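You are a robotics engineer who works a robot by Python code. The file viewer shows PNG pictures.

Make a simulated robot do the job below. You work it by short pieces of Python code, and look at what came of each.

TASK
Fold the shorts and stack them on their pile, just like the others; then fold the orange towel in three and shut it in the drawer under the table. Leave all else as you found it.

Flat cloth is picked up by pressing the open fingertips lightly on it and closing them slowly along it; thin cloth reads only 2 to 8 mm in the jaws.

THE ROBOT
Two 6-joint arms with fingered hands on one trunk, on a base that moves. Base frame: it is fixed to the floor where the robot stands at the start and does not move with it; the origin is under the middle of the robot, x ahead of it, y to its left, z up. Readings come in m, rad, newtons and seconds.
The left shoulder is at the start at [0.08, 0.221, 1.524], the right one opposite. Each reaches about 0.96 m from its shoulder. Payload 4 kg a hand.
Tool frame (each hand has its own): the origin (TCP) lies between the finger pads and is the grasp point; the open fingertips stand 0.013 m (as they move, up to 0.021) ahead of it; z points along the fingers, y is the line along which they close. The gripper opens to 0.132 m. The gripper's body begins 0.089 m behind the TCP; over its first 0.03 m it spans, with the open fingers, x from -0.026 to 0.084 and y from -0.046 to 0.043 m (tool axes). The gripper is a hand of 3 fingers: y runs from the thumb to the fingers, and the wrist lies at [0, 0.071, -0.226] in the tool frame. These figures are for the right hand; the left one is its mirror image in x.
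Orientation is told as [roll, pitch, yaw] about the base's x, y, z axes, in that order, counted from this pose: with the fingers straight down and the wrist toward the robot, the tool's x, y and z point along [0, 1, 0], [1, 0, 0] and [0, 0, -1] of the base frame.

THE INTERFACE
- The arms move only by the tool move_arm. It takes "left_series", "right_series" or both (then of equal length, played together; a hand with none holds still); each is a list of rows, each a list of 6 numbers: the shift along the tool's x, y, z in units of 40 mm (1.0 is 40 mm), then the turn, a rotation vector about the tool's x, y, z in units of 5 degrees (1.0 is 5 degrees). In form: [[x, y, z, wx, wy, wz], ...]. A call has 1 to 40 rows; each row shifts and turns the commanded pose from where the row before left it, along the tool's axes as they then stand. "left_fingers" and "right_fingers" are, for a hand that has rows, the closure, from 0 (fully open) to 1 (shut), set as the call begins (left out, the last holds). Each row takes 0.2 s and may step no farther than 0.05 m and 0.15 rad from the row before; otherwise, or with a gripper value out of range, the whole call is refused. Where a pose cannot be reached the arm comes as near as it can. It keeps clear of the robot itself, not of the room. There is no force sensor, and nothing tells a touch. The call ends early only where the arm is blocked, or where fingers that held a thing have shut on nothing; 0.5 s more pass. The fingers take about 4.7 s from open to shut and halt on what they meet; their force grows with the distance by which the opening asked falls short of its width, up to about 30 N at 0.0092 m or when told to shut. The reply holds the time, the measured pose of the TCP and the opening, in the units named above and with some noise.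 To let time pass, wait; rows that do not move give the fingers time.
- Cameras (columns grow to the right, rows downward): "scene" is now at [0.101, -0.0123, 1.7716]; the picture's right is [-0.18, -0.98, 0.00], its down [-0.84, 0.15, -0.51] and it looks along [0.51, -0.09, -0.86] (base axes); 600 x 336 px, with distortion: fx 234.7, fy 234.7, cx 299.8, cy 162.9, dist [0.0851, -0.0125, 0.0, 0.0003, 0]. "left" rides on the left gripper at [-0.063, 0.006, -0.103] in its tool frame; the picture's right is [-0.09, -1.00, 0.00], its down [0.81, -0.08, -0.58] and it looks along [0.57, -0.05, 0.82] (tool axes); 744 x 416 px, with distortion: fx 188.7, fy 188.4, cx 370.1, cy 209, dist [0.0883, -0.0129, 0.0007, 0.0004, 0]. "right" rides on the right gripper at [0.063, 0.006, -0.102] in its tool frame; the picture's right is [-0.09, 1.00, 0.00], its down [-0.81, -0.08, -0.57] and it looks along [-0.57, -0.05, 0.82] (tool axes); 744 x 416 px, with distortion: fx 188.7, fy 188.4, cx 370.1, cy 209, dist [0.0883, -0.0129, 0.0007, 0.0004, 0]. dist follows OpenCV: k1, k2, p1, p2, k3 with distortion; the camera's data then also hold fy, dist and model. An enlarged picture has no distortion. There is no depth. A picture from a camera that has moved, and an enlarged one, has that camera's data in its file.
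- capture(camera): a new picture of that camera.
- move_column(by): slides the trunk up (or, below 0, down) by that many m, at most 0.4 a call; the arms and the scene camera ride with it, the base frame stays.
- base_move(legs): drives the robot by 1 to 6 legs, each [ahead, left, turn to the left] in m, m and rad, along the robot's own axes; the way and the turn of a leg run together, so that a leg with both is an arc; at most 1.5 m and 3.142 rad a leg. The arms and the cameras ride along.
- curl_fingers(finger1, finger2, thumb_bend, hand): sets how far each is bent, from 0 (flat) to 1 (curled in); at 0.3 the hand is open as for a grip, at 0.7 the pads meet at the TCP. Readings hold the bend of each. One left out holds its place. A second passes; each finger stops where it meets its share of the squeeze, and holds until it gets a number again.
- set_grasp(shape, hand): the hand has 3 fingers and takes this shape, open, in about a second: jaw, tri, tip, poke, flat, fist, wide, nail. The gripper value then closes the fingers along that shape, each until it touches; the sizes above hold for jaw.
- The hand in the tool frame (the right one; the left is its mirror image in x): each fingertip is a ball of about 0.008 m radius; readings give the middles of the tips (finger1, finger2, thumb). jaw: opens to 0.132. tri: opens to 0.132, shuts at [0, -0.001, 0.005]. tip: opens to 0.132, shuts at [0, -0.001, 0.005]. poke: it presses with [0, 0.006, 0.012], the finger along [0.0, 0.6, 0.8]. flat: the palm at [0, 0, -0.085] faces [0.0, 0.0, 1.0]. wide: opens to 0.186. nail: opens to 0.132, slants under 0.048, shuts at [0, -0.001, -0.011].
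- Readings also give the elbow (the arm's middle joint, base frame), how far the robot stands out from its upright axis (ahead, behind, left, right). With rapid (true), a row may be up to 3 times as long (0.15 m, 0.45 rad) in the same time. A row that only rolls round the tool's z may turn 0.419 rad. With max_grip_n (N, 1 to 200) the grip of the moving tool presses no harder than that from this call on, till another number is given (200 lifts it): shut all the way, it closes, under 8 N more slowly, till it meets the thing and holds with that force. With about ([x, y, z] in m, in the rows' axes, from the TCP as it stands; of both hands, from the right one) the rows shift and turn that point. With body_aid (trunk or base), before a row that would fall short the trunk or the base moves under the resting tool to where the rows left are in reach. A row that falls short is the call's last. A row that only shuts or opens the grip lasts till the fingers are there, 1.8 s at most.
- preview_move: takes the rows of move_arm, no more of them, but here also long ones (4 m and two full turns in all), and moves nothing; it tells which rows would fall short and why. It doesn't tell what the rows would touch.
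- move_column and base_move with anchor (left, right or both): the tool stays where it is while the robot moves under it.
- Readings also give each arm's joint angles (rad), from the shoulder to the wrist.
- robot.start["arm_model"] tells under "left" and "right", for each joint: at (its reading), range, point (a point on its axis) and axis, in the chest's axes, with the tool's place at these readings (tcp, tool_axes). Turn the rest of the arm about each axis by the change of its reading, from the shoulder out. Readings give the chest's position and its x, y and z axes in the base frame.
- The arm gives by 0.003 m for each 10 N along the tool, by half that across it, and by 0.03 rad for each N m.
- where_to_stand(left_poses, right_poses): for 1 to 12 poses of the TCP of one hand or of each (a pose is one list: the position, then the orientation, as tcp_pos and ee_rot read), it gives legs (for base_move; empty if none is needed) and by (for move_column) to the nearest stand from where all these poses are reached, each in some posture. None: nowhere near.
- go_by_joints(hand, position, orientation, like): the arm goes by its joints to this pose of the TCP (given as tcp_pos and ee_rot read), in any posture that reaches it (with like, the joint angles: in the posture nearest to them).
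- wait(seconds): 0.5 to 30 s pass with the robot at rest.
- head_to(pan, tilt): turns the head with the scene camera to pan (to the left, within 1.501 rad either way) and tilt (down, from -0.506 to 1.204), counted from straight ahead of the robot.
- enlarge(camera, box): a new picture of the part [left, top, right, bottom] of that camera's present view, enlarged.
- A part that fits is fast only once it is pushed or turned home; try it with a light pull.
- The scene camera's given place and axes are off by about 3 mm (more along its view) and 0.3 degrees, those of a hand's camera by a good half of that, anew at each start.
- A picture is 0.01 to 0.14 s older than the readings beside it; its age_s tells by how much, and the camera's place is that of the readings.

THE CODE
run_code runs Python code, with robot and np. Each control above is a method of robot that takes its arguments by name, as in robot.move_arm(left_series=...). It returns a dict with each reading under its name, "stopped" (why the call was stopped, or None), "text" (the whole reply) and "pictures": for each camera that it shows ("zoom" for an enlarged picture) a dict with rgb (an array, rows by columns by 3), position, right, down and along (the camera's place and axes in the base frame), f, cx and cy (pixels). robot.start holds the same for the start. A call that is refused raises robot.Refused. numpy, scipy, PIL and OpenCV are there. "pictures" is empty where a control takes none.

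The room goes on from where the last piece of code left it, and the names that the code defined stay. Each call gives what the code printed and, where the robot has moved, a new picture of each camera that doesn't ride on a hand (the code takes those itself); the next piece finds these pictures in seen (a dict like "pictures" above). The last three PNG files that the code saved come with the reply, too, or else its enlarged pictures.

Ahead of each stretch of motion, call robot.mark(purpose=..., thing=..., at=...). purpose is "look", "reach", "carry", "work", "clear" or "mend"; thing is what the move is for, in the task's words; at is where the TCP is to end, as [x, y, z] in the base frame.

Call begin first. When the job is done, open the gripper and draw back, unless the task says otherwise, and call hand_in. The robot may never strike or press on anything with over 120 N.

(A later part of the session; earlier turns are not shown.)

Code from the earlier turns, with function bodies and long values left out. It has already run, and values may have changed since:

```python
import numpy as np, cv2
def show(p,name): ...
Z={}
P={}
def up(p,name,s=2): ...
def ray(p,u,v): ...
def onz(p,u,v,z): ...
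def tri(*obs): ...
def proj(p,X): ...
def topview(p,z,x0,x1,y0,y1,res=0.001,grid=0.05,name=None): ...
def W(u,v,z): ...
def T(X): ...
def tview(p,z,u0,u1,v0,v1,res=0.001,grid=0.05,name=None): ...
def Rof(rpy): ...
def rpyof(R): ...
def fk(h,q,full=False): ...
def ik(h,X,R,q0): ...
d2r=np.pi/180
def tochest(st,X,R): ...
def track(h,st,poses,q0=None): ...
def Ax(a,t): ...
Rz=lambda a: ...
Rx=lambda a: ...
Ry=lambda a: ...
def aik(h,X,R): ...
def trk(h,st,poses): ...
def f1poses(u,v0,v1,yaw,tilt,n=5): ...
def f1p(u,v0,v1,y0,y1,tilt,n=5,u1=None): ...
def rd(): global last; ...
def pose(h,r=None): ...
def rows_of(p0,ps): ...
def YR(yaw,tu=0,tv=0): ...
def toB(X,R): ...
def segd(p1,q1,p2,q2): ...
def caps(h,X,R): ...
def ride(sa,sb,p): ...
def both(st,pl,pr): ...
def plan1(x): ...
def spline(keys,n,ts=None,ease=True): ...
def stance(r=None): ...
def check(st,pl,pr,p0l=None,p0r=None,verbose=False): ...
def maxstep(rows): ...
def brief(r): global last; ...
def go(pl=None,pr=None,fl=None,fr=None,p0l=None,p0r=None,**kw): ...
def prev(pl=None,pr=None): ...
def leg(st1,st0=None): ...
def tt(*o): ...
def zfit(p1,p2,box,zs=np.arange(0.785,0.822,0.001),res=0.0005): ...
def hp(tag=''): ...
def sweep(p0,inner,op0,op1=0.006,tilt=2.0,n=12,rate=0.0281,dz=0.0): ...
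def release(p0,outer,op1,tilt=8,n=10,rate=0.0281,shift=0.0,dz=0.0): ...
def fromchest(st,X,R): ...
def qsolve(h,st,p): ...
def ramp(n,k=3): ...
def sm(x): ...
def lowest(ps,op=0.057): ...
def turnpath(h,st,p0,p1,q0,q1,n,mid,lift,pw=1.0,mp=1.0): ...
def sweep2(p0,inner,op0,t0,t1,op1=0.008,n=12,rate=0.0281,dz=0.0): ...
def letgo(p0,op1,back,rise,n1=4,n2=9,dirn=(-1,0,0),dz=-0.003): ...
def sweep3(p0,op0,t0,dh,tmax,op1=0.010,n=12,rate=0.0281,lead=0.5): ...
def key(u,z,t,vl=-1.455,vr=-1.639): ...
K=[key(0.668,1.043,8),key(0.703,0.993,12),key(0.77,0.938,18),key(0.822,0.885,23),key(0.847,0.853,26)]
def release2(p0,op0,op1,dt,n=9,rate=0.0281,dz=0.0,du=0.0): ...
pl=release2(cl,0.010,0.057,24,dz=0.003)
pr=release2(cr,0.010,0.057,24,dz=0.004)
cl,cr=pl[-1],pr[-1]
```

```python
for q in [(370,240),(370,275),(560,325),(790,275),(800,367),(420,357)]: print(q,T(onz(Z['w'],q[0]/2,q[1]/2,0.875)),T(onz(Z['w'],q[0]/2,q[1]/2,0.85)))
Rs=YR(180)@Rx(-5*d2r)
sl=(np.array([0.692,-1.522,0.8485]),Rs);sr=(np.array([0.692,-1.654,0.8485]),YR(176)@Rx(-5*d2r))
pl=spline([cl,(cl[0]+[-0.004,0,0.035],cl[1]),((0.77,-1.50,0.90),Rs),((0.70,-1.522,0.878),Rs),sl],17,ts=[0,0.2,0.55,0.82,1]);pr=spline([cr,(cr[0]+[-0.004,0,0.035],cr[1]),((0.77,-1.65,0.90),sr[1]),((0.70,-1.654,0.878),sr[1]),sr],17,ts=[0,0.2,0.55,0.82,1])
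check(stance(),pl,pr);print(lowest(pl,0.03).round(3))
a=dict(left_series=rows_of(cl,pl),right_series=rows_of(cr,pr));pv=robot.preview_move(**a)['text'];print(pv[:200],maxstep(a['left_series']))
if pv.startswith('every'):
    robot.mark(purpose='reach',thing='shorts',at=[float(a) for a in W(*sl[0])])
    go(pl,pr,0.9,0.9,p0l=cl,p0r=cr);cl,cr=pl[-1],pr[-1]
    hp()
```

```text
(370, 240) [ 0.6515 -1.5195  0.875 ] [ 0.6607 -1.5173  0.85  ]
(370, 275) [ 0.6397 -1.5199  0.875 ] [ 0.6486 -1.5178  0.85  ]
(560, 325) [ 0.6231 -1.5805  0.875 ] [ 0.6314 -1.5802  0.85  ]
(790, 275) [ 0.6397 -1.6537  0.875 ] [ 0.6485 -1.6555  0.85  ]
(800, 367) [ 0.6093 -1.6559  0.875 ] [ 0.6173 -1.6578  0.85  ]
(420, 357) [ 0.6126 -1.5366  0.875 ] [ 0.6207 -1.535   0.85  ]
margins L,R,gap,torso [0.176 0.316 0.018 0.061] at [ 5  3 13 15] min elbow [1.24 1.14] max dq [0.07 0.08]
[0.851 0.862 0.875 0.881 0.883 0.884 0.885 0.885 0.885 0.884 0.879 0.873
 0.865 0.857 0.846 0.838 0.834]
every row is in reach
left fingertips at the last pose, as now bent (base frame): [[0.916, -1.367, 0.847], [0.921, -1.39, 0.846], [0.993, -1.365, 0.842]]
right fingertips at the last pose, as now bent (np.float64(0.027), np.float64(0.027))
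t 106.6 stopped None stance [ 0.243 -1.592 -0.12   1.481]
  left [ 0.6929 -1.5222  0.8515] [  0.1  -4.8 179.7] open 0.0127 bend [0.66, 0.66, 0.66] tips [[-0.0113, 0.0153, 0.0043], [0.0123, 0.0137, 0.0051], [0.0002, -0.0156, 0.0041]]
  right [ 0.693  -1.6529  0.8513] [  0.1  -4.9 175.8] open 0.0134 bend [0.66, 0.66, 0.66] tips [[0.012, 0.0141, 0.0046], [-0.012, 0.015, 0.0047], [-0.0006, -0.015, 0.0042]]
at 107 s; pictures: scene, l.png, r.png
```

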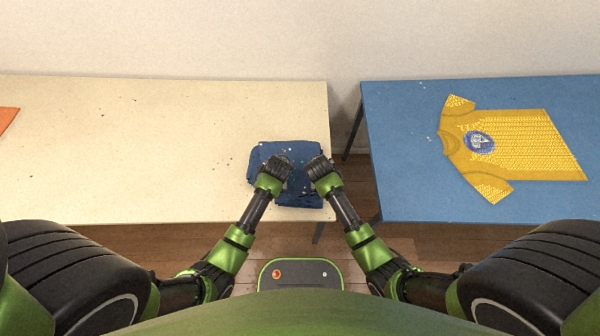

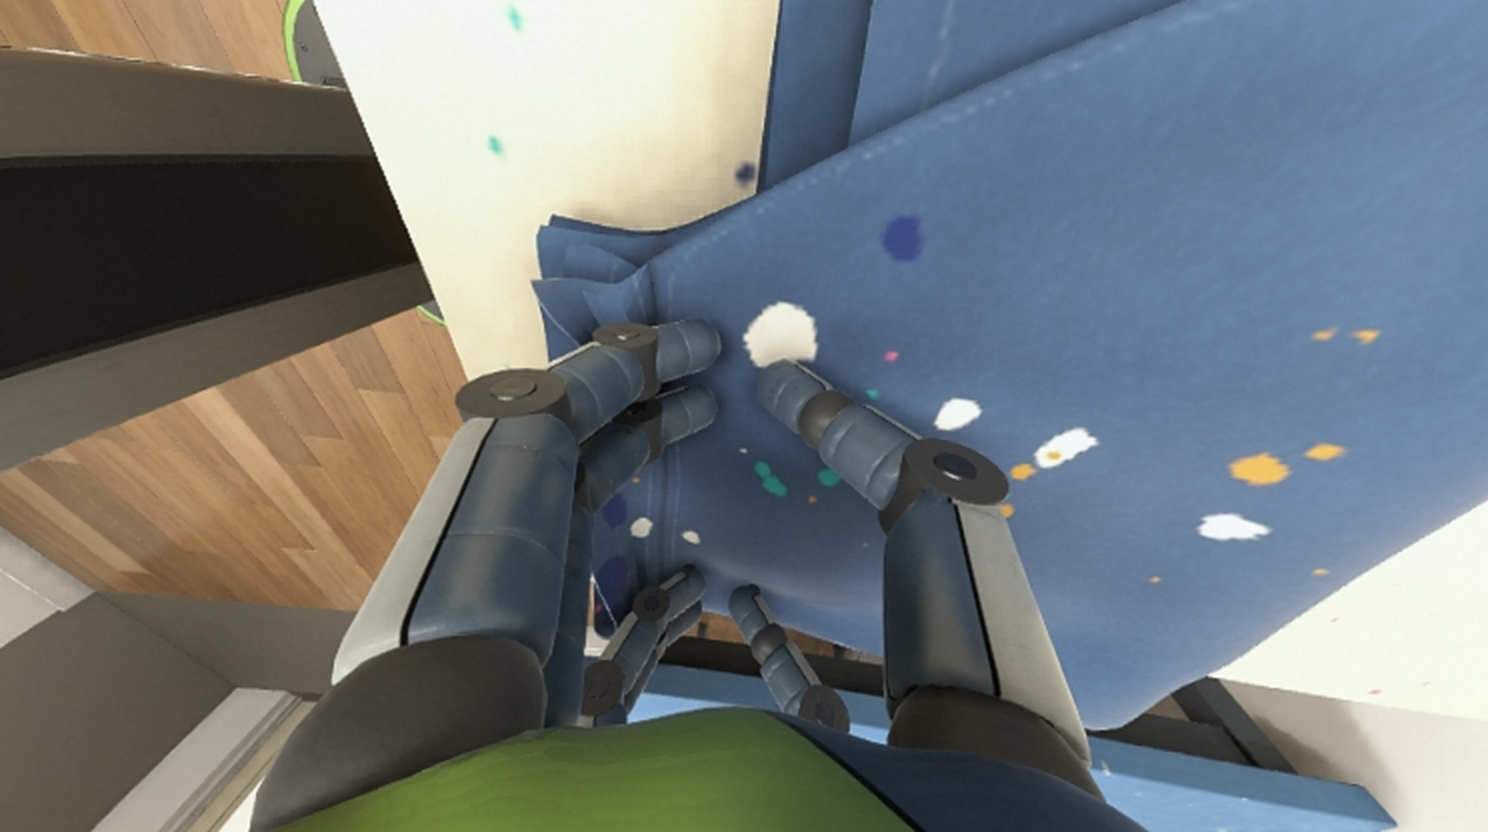

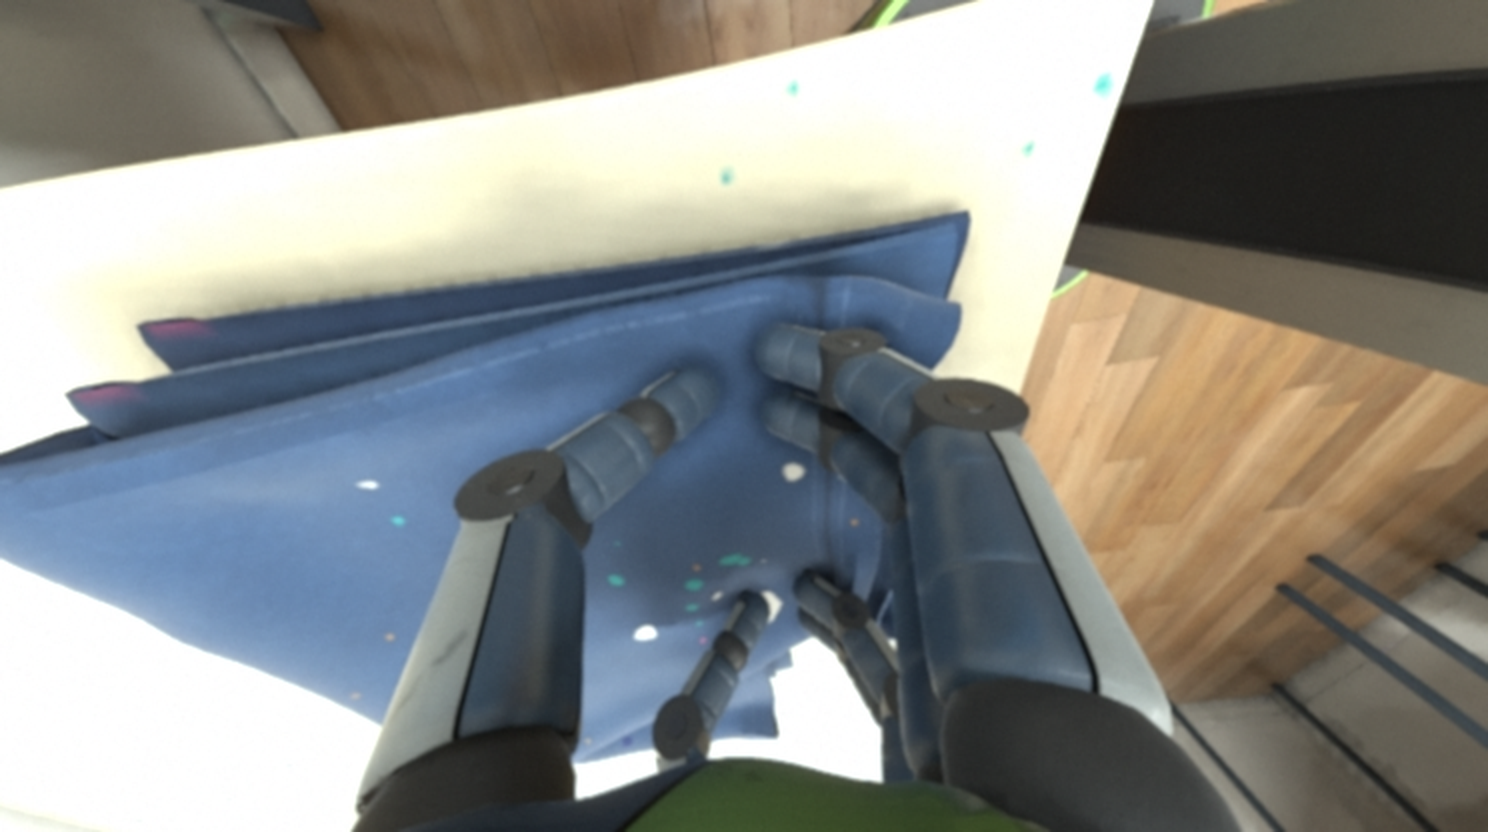

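```python
def stroke(p0,op0,op1,t0,tl,n=13,rate=0.0281,lead=0.7):
    X,R=p0;Pt=X+R@[0,-(op0/2+0.008),0.004];out=[]
    for i in range(1,n+1):
        h=min(op0+rate*0.2*(i+lead),op1)/2+0.008;t=np.interp(i/n,[0,0.3,0.65,0.9,1],tl)
        Ri=R@Rx(-(t-t0)*d2r);out.append((Pt-Ri@[0,-h,0.004],Ri))
    return out
pl=stroke(cl,0.013,0.072,5,[5,5,3,0.3,0]);pr=stroke(cr,0.013,0.072,5,[5,5,3,0.3,0])
check(stance(),pl,pr)
robot.mark(purpose='work',thing='shorts',at=[float(a) for a in W(*pl[-1][0])])
go(pl,pr,0.455,0.455,p0l=cl,p0r=cr);cl,cr=pl[-1],pr[-1]
hp()
```

```text
margins L,R,gap,torso [0.371 0.481 0.015 0.06 ] at [ 0  0 12  6] min elbow [1.69 1.67] max dq [0.02 0.02]
t 109.6 stopped None stance [ 0.243 -1.592 -0.114  1.48 ]
  left [ 0.6629 -1.5227  0.8487] [  0.2   0.4 179.7] open 0.07 bend [0.48, 0.48, 0.5] tips [[-0.0115, 0.0445, 0.0044], [0.0125, 0.0438, 0.0055], [0.0008, -0.0424, 0.0046]]
  right [ 0.6627 -1.6508  0.8485] [ -0.1   0.4 175.9] open 0.0714 bend [0.48, 0.48, 0.49] tips [[0.0117, 0.0443, 0.0053], [-0.0117, 0.0433, 0.0047], [0.0003, -0.044, 0.0034]]
at 110 s; pictures: scene, l.png, r.png
```

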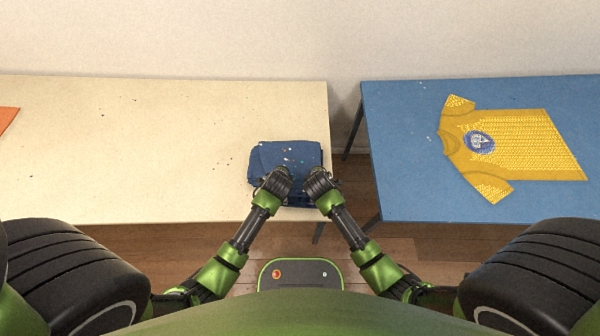

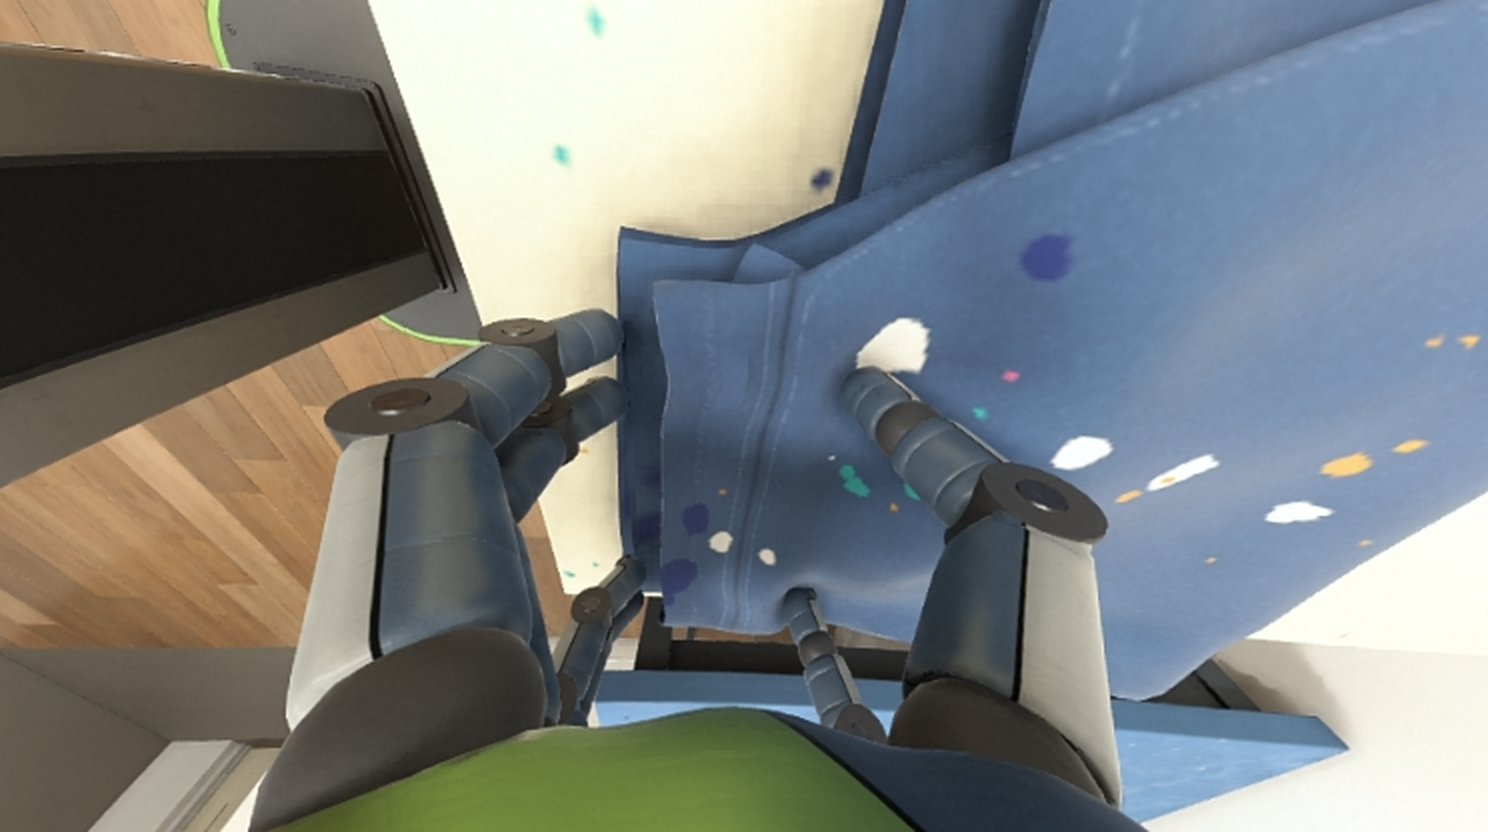

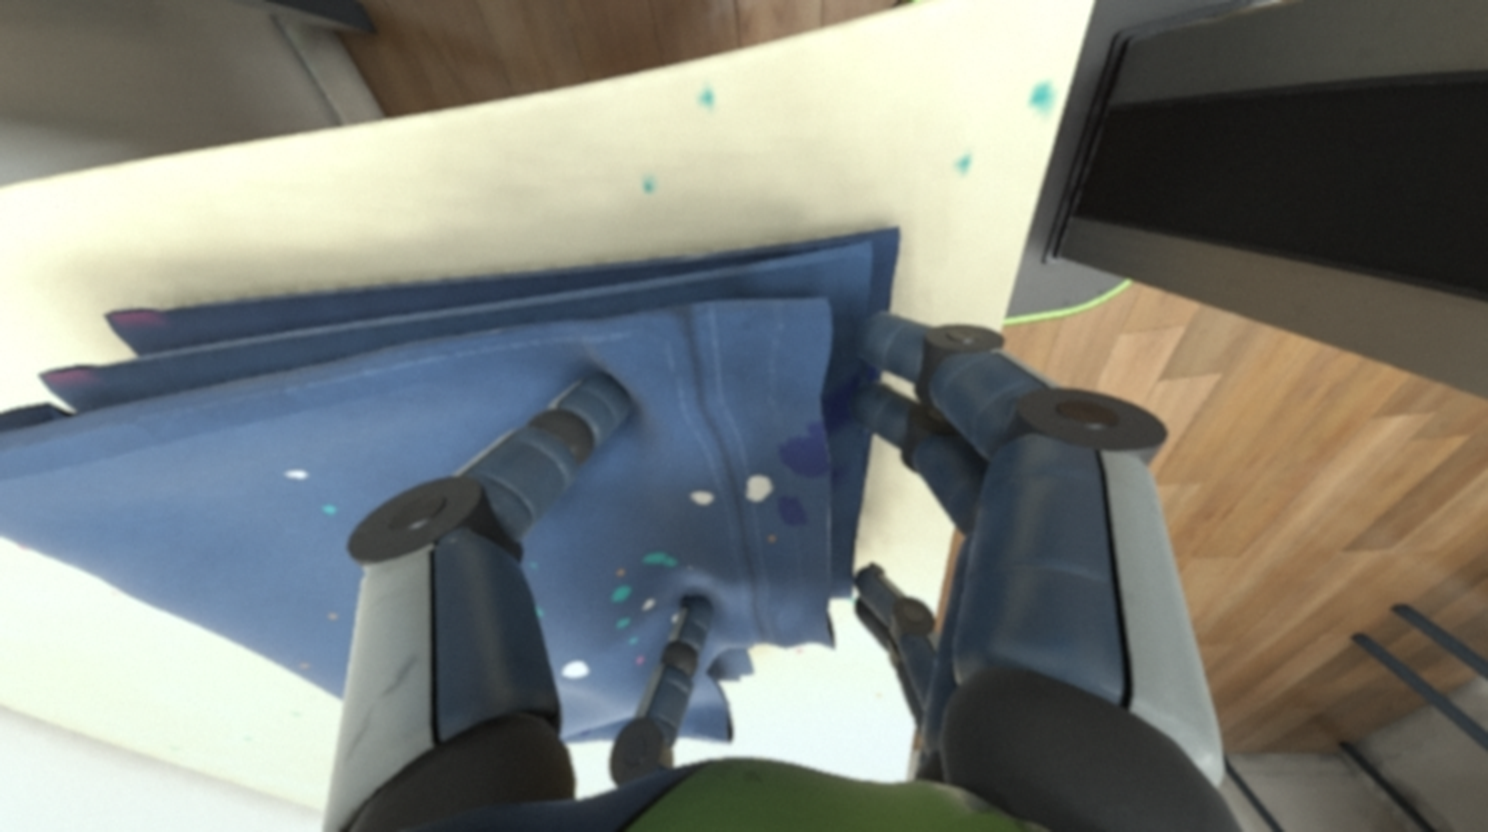

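```python
ST=(0.41,-0.18,0,1.48)
hl=ride(ST,stance(),((1.06,-0.08,0.91),YR(-176)));hr=ride(ST,stance(),((1.055,-0.28,0.91),YR(176)))
pl=spline([cl,(cl[0]+[-0.003,0,0.04],cl[1]),((0.75,-1.505,0.92),YR(-178)),hl],15,ts=[0,0.22,0.55,1]);pr=spline([cr,(cr[0]+[-0.003,0,0.04],cr[1]),((0.75,-1.675,0.92),YR(176)),hr],15,ts=[0,0.22,0.55,1])
check(stance(),pl,pr)
for st,u,z,t in ((ST,1.075,0.813,4),(ST,0.64,0.813,-5),(ST,0.66,0.813,-12),(ST,0.90,0.83,20),(ST,0.80,0.83,-20),((0.33,-0.18,0,1.48),0.64,0.813,-5),((0.33,-0.18,0,1.48),0.97,0.83,0),((0.12,-0.2,0,1.46),0.80,0.815,-5)):
    e=both(st,((u,-0.07,z),YR(-176)@Rx(-t*d2r)),((u,-0.27,z),YR(177)@Rx(-t*d2r)));print(st[0],u,t,np.round(e[:4],3),e[4])
a=dict(left_series=rows_of(cl,pl),right_series=rows_of(cr,pr));pv=robot.preview_move(**a)['text'];print(pv[:200],maxstep(a['left_series']))
if pv.startswith('every'):
    robot.mark(purpose='clear',thing='shorts',at=[float(a) for a in W(*hl[0])])
    go(pl,pr,0.6,0.6,p0l=cl,p0r=cr);cl,cr=pl[-1],pr[-1]
    hp();Z['s']=robot.enlarge(camera='scene',box=[220,125,360,220])['pictures']['zoom'];up(Z['s'],'s.png')
```

```text
margins L,R,gap,torso [0.235 0.238 0.015 0.06 ] at [12 14  0  5] min elbow [1.27 1.29] max dq [0.1 0.1]
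0.41 1.075 4 [0.3   0.331 0.083 0.195] [-0.2112  0.5609  0.6995  0.2654 -0.6706  2.7024]
0.41 0.64 -5 [0.526 0.567 0.079 0.019] [-1.0686 -0.6263  1.9444  0.8096 -1.0903  1.6973]
0.41 0.66 -12 [0.535 0.576 0.076 0.014] [-1.1146 -0.6167  1.9011  0.963  -1.0955  1.5728]
0.41 0.9 20 [0.207 0.236 0.091 0.101] [-0.2533  0.1614  1.3726  0.1165 -1.2063  2.795 ]
0.41 0.8 -20 [0.728 0.755 0.072 0.059] [-0.6156 -0.4237  1.7956  0.9905 -0.7149  1.8977]
0.33 0.64 -5 [0.658 0.689 0.079 0.056] [-0.6816 -0.4939  1.8795  0.6764 -0.8808  2.0854]
0.33 0.97 0 [0.298 0.327 0.081 0.151] [-0.2302  0.3796  1.0341  0.2794 -0.7601  2.7039]
0.12 0.8 -5 [0.297 0.457 0.079 0.169] [-0.1866  0.4413  0.9317  0.3095 -0.6296  2.7054]
every row is in reach
left fingertips at the last pose, as now bent (base frame): [[1.103, -1.306, 0.906], [1.109, -1.33, 0.906], [1.191, -1.297, 0.907]]
right fingertips at the last pose, as now bent (np.float64(0.029), np.float64(0.01))
t 113.2 stopped None stance [ 0.246 -1.592 -0.12   1.48 ]
  left [ 0.893  -1.4938  0.9105] [   0.1   -0.1 -176.3] open 0.0525 bend [0.54, 0.54, 0.54] tips [[-0.0119, 0.0339, 0.0052], [0.0114, 0.0337, 0.0052], [-0.0001, -0.035, 0.0034]]
  right [ 0.8876 -1.6935  0.9108] [  0.   -0.1 175.9] open 0.0524 bend [0.54, 0.54, 0.54] tips [[0.0114, 0.0333, 0.0054], [-0.0123, 0.0344, 0.0048], [-0.0007, -0.0359, 0.004]]
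at 113 s; pictures: scene, l.png, r.png, s.png
```

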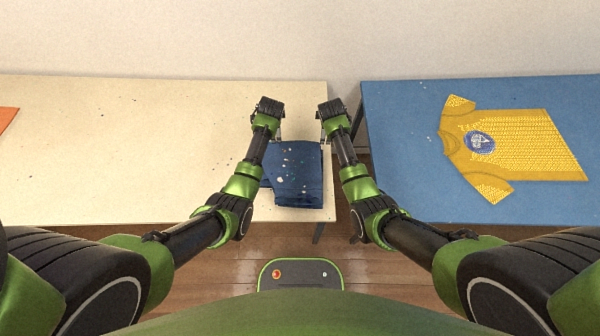

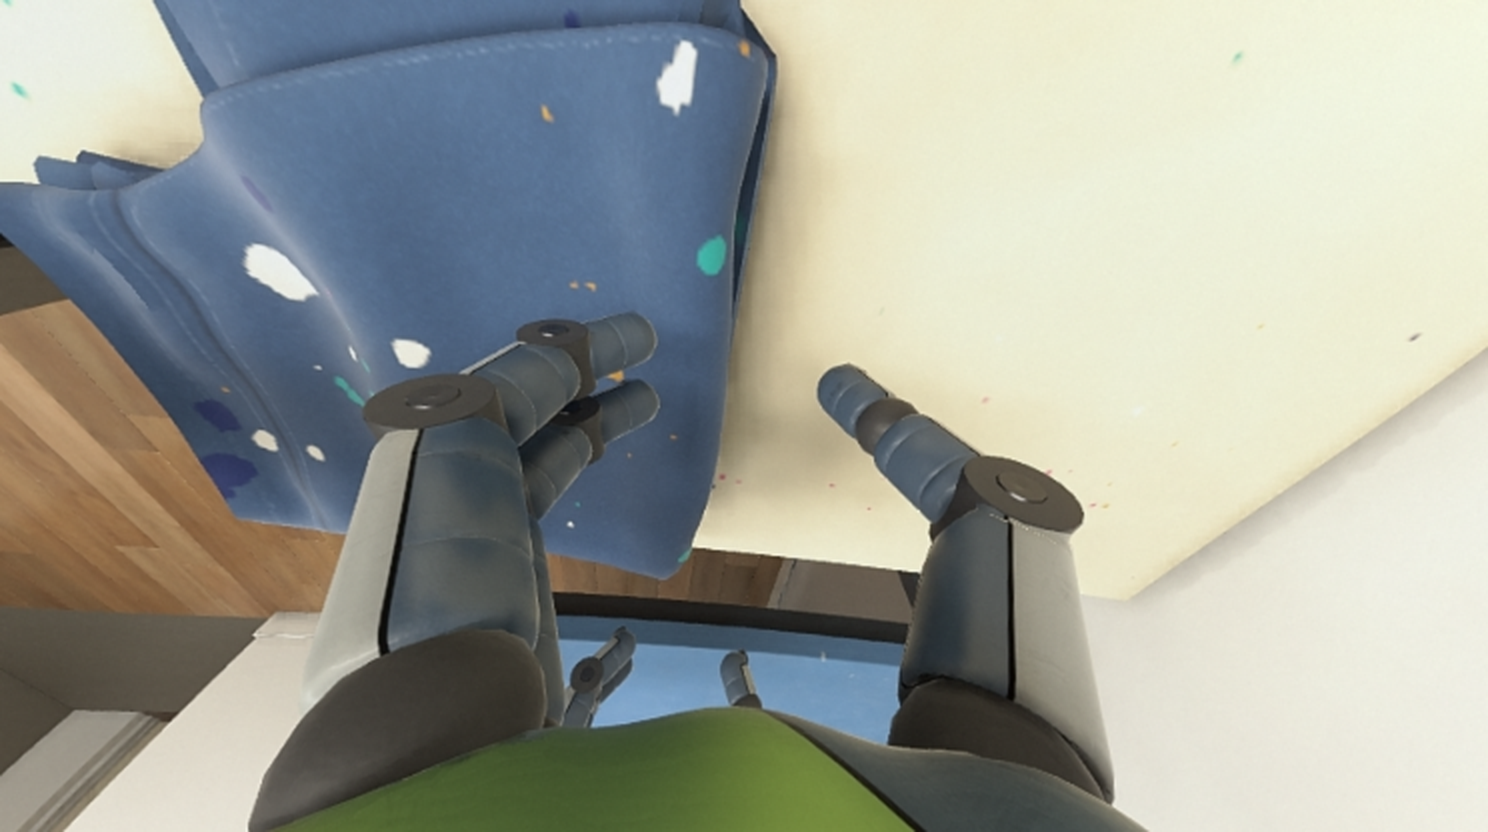

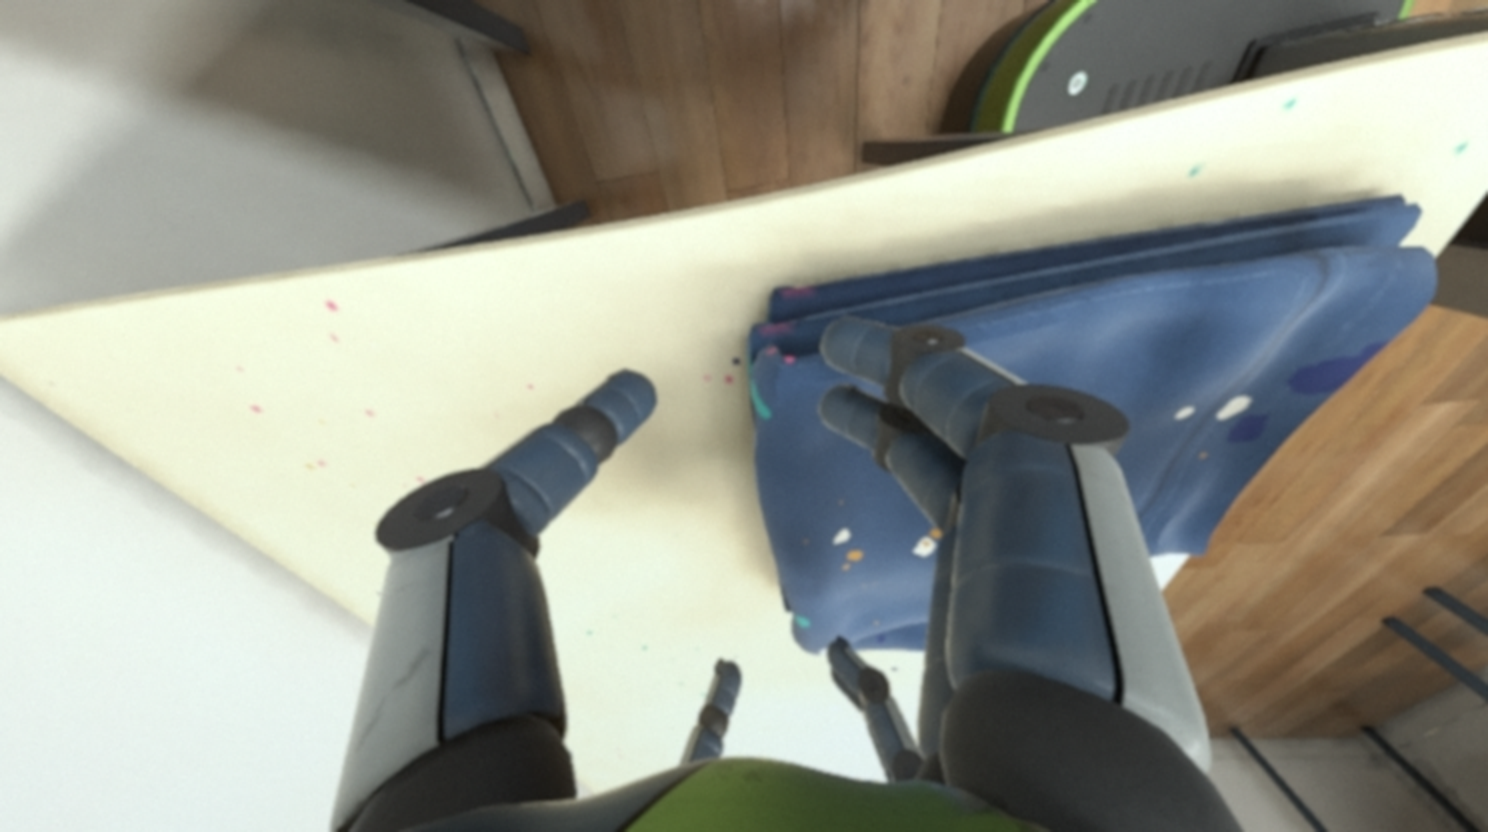

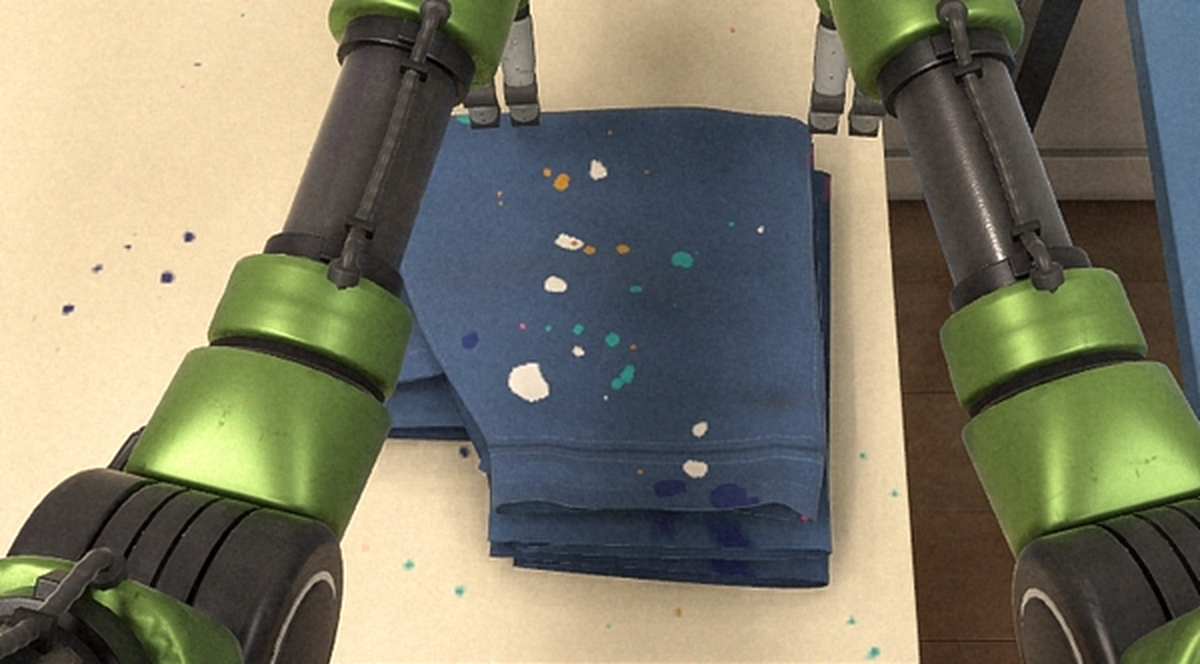

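```python
for n,p,q in [('teal fold',(711,255),(462,118)),('white left',(410,353),(555,285)),('big white',(281,272),(528,382)),('purple',(258,194),(470,340)),('white small',(352,355),(578,351)),('teal',(348,390),(623,377)),('white near',(315,452),(699,429)),('white band',(264,440),(695,468)),('purple band',(217,415),(670,488)),('purple band2',(228,470),(732,497)),('orange band',(225,390),(640,471)),('small white',(570,524),(760,229)),('orange far',(617,377),(561,182))]:
    print(n,tt((P['left'],p[0]/2,p[1]/2),(Z['s'],q[0]/2,q[1]/2)))
Z['e']=robot.enlarge(camera='left',box=[0,30,260,200])['pictures']['zoom'];up(Z['e'],'e.png',1)
Z['w']=robot.enlarge(camera='scene',box=[250,165,350,221])['pictures']['zoom'];up(Z['w'],'w.png')
```

```text
teal fold (array([ 0.8781, -1.4665,  0.8591]), [0.0002, 0.0002])
white left (array([ 0.7611, -1.5267,  0.8629]), [0.0009, 0.0009])
big white (array([ 0.7085, -1.5106,  0.8422]), [0.0016, 0.0016])
purple (array([ 0.7291, -1.4778,  0.8563]), [0.0012, 0.0012])
white small (array([ 0.7254, -1.5405,  0.8489]), [0.0006, 0.0006])
teal (array([ 0.7109, -1.5658,  0.8432]), [0.0015, 0.0015])
white near (array([ 0.6791, -1.6102,  0.8431]), [0.0008, 0.0008])
white band (array([ 0.6563, -1.6074,  0.8409]), [0.0012, 0.0012])
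purple band (array([ 0.6442, -1.593 ,  0.8413]), [0.0014, 0.0014])
purple band2 (array([ 0.6369, -1.6274,  0.8465]), [0.0017, 0.0017])
orange band (array([ 0.6548, -1.5764,  0.8406]), [0.001, 0.001])
small white (array([ 0.8065, -1.6487,  0.8475]), [0.0001, 0.0001])
orange far (array([ 0.8385, -1.5292,  0.8508]), [0.0015, 0.0015])
at 113 s; pictures: e.png, w.png
```

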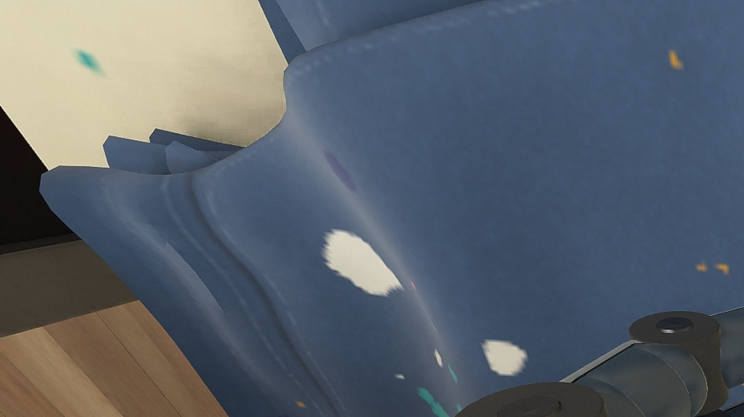

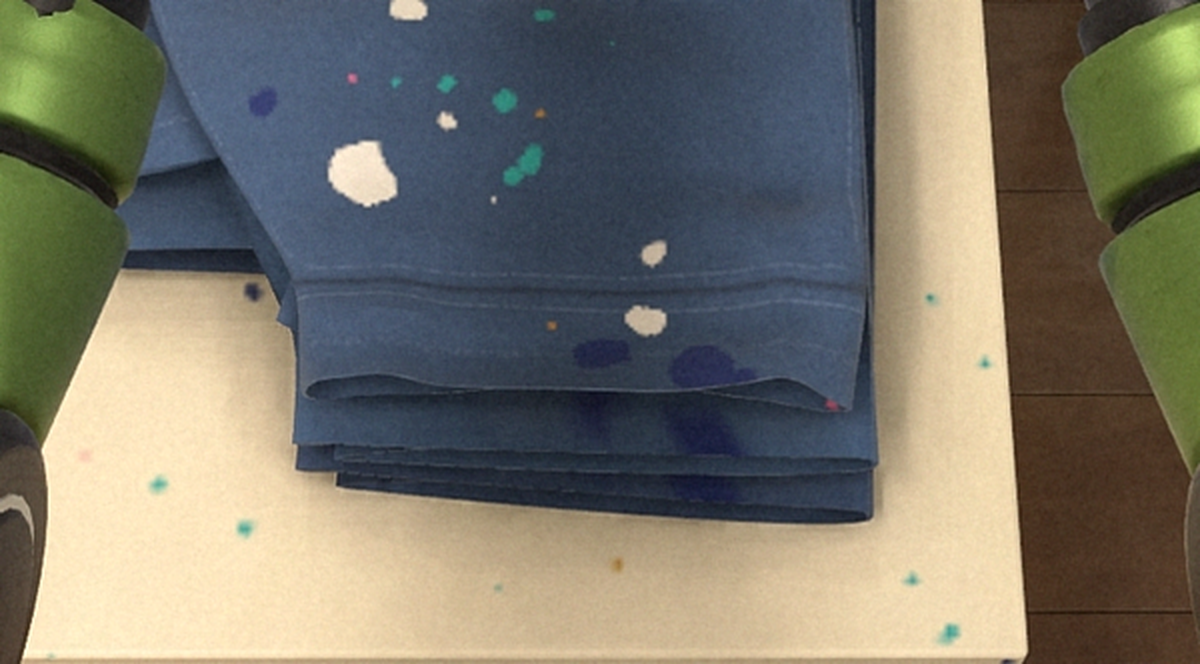

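```python
Rt=YR(-90,-38)
def attip(Pt,R,op,side=-1): return (np.array(Pt)-R@[0,side*(op/2+0.008),0.004],R)
e=attip((0.735,-1.405,0.868),Rt,0.07);print(e[0],Rt[:,2],Rt[:,1])
pl=spline([cl,((0.82,-1.44,0.92),YR(-130,-18)),e],15)
check(stance(),pl,[cr]*len(pl));print(lowest(pl,0.07).round(3))
for u,v,z in ((0.735,-1.48,0.85),(0.60,-1.52,0.842)): print(np.round(both(stance(),attip((u,v,z),Rt,0.07),cr)[:4],3))
a=dict(left_series=rows_of(cl,pl));pv=robot.preview_move(**a)['text'];print(pv[:200],maxstep(a['left_series']))
if pv.startswith('every'):
    robot.mark(purpose='mend',thing='shorts',at=[float(a) for a in W(*e[0])])
    go(pl,None,0.47,p0l=cl);cl=pl[-1]
    hp();Z['e']=robot.enlarge(camera='left',box=[220,20,520,230])['pictures']['zoom'];up(Z['e'],'e.png',2)
```

```text
[ 0.735  -1.4364  0.8976] [ 0.     -0.6157 -0.788 ] [ 0.     -0.788   0.6157]
margins L,R,gap,torso [0.273 0.239 0.085 0.103] at [ 0  0  0 14] min elbow [1.3 1.3] max dq [0.1 0. ]
[0.898 0.9   0.902 0.902 0.902 0.901 0.899 0.896 0.893 0.888 0.881 0.874
 0.867 0.862 0.859]
[0.349 0.239 0.165 0.096]
[0.354 0.239 0.161 0.056]
every row is in reach
left fingertips at the last pose, as now bent (base frame): [[0.977, -1.311, 0.915], [1.0, -1.307, 0.915], [0.979, -1.255, 0.873]] (np.float64(0.015), np.float64(0.129))
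t 116.7 stopped None stance [ 0.245 -1.592 -0.12   1.48 ]
  left [ 0.7355 -1.4363  0.8976] [ -0.  -38.1 -90.1] open 0.0694 bend [0.49, 0.49, 0.49] tips [[-0.0117, 0.0428, 0.0055], [0.0113, 0.0438, 0.0049], [-0.0003, -0.0434, 0.0039]]
  right [ 0.8881 -1.693   0.9109] [  0.    0.  175.9] open 0.0524 bend [0.54, 0.54, 0.54] tips [[0.0114, 0.0333, 0.0054], [-0.0123, 0.0344, 0.0048], [-0.0007, -0.0359, 0.004]]
at 117 s; pictures: scene, l.png, r.png, e.png
```

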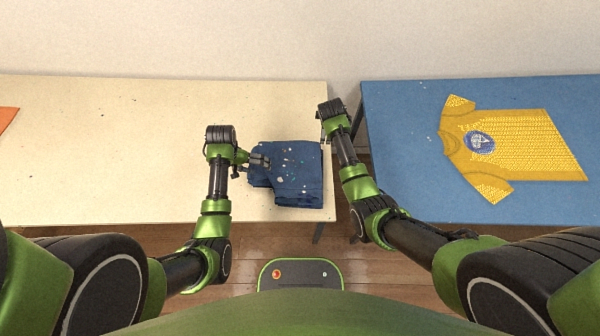

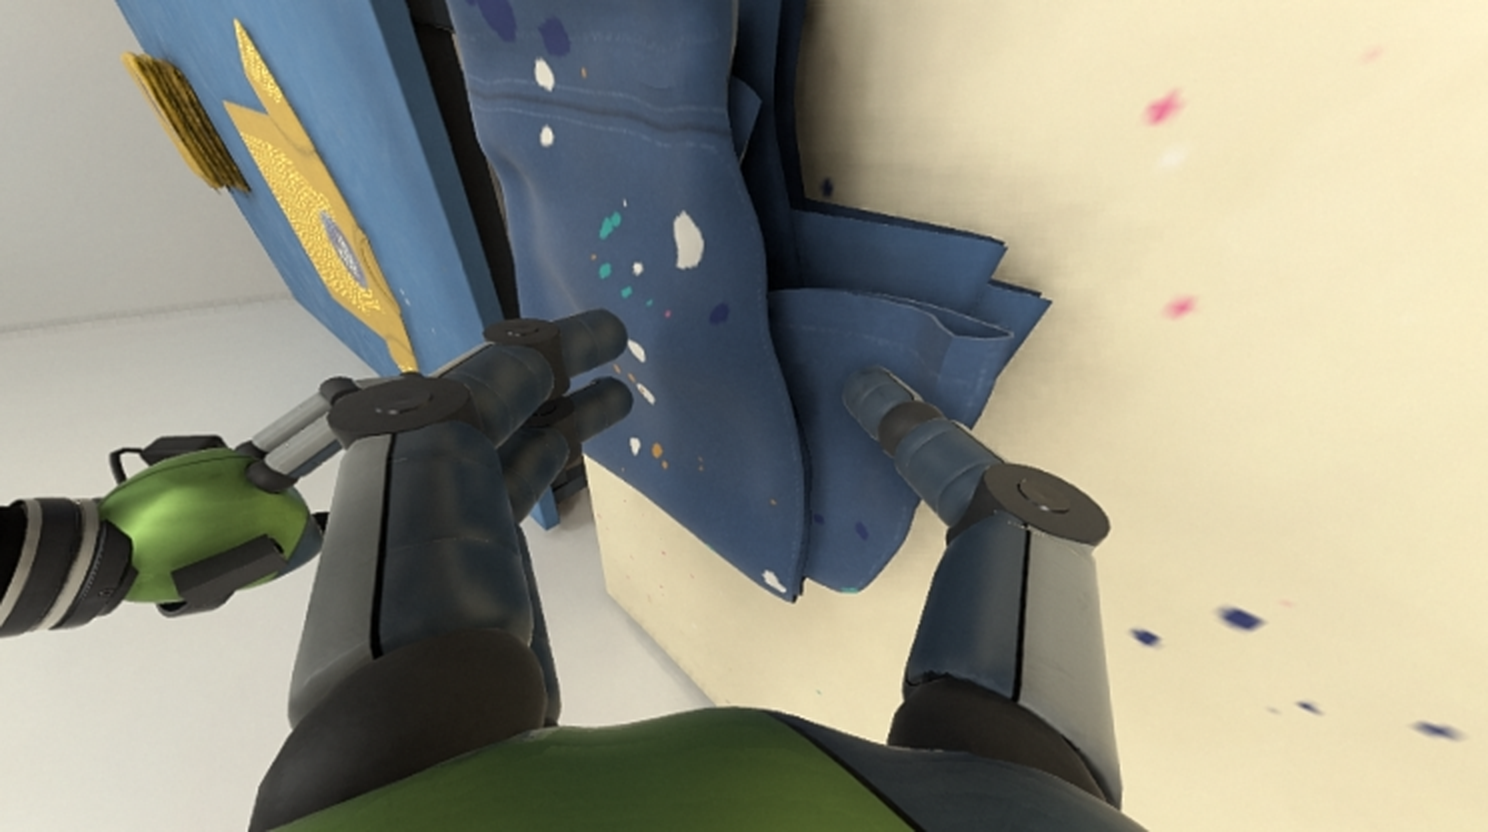

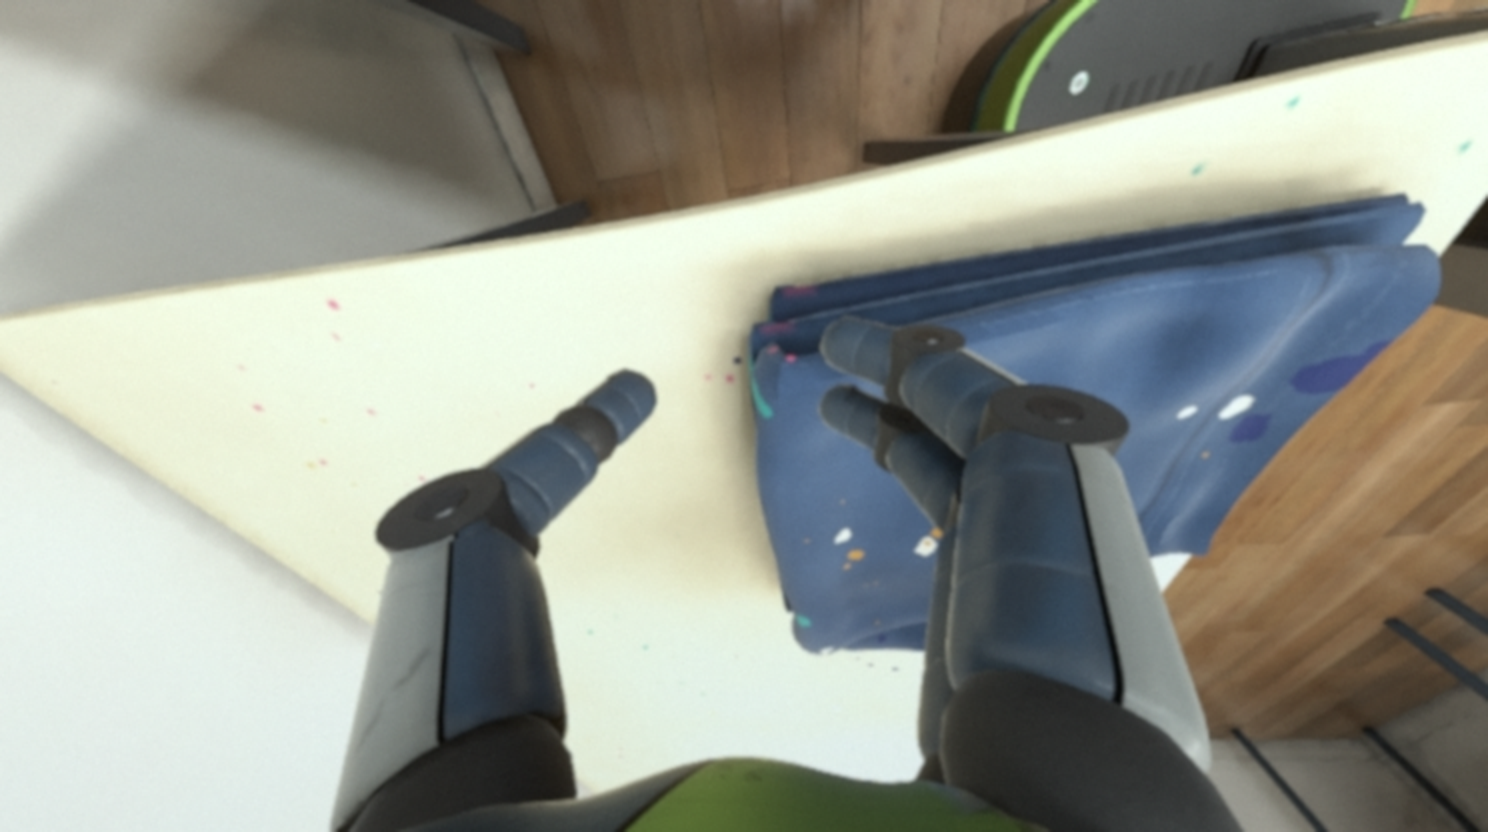

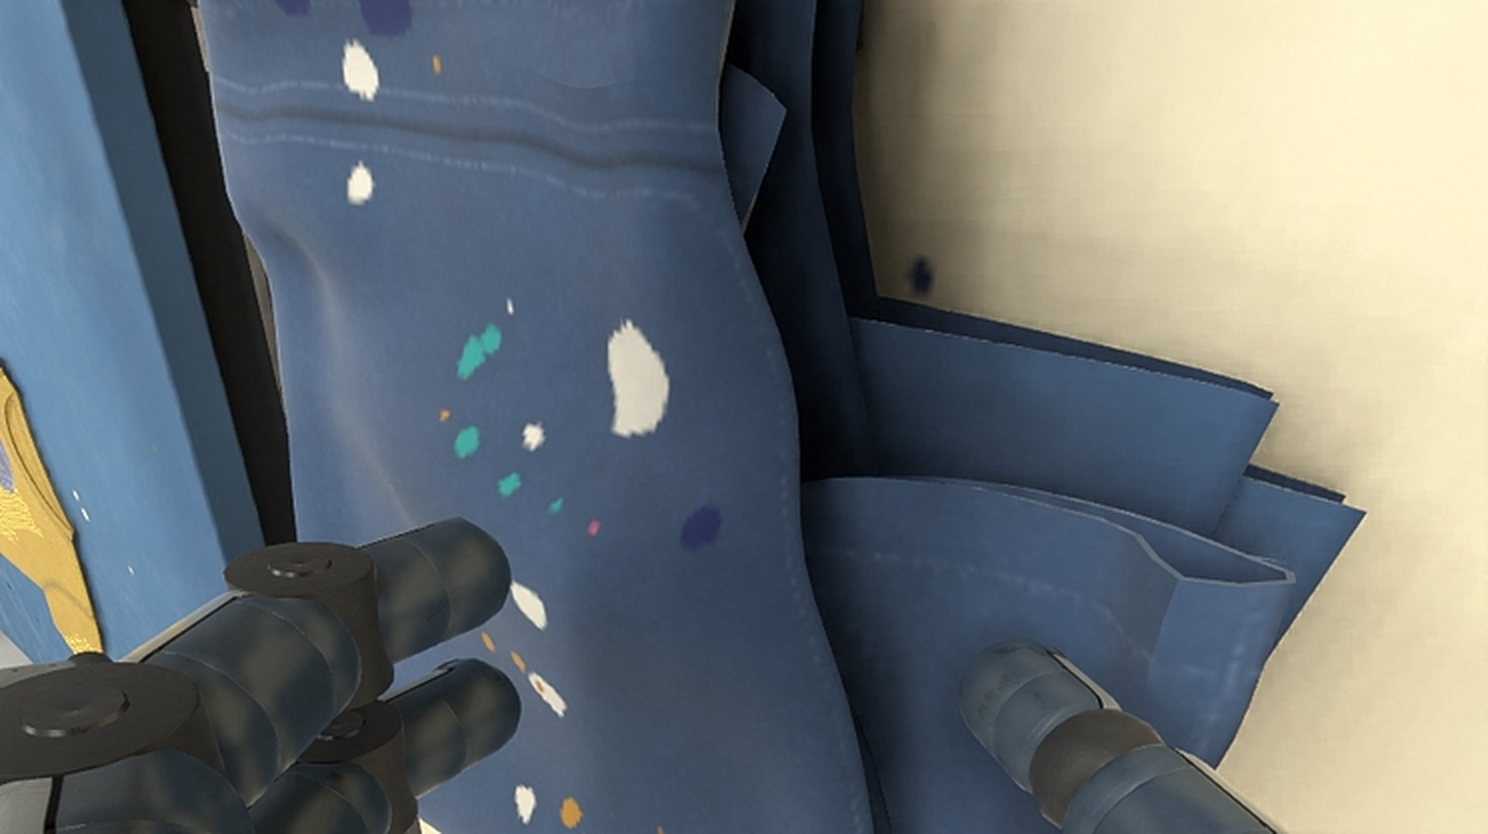

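```python
Z['w']=robot.enlarge(camera='scene',box=[230,135,330,211])['pictures']['zoom'];up(Z['w'],'w.png')
Z['e2']=robot.enlarge(camera='left',box=[360,110,540,310])['pictures']['zoom'];up(Z['e2'],'e.png',2)
Z['e3']=robot.enlarge(camera='right',box=[360,90,744,300])['pictures']['zoom'];up(Z['e3'],'e3.png',2)
```

```text
at 117 s; pictures: w.png, e.png, e3.png
```

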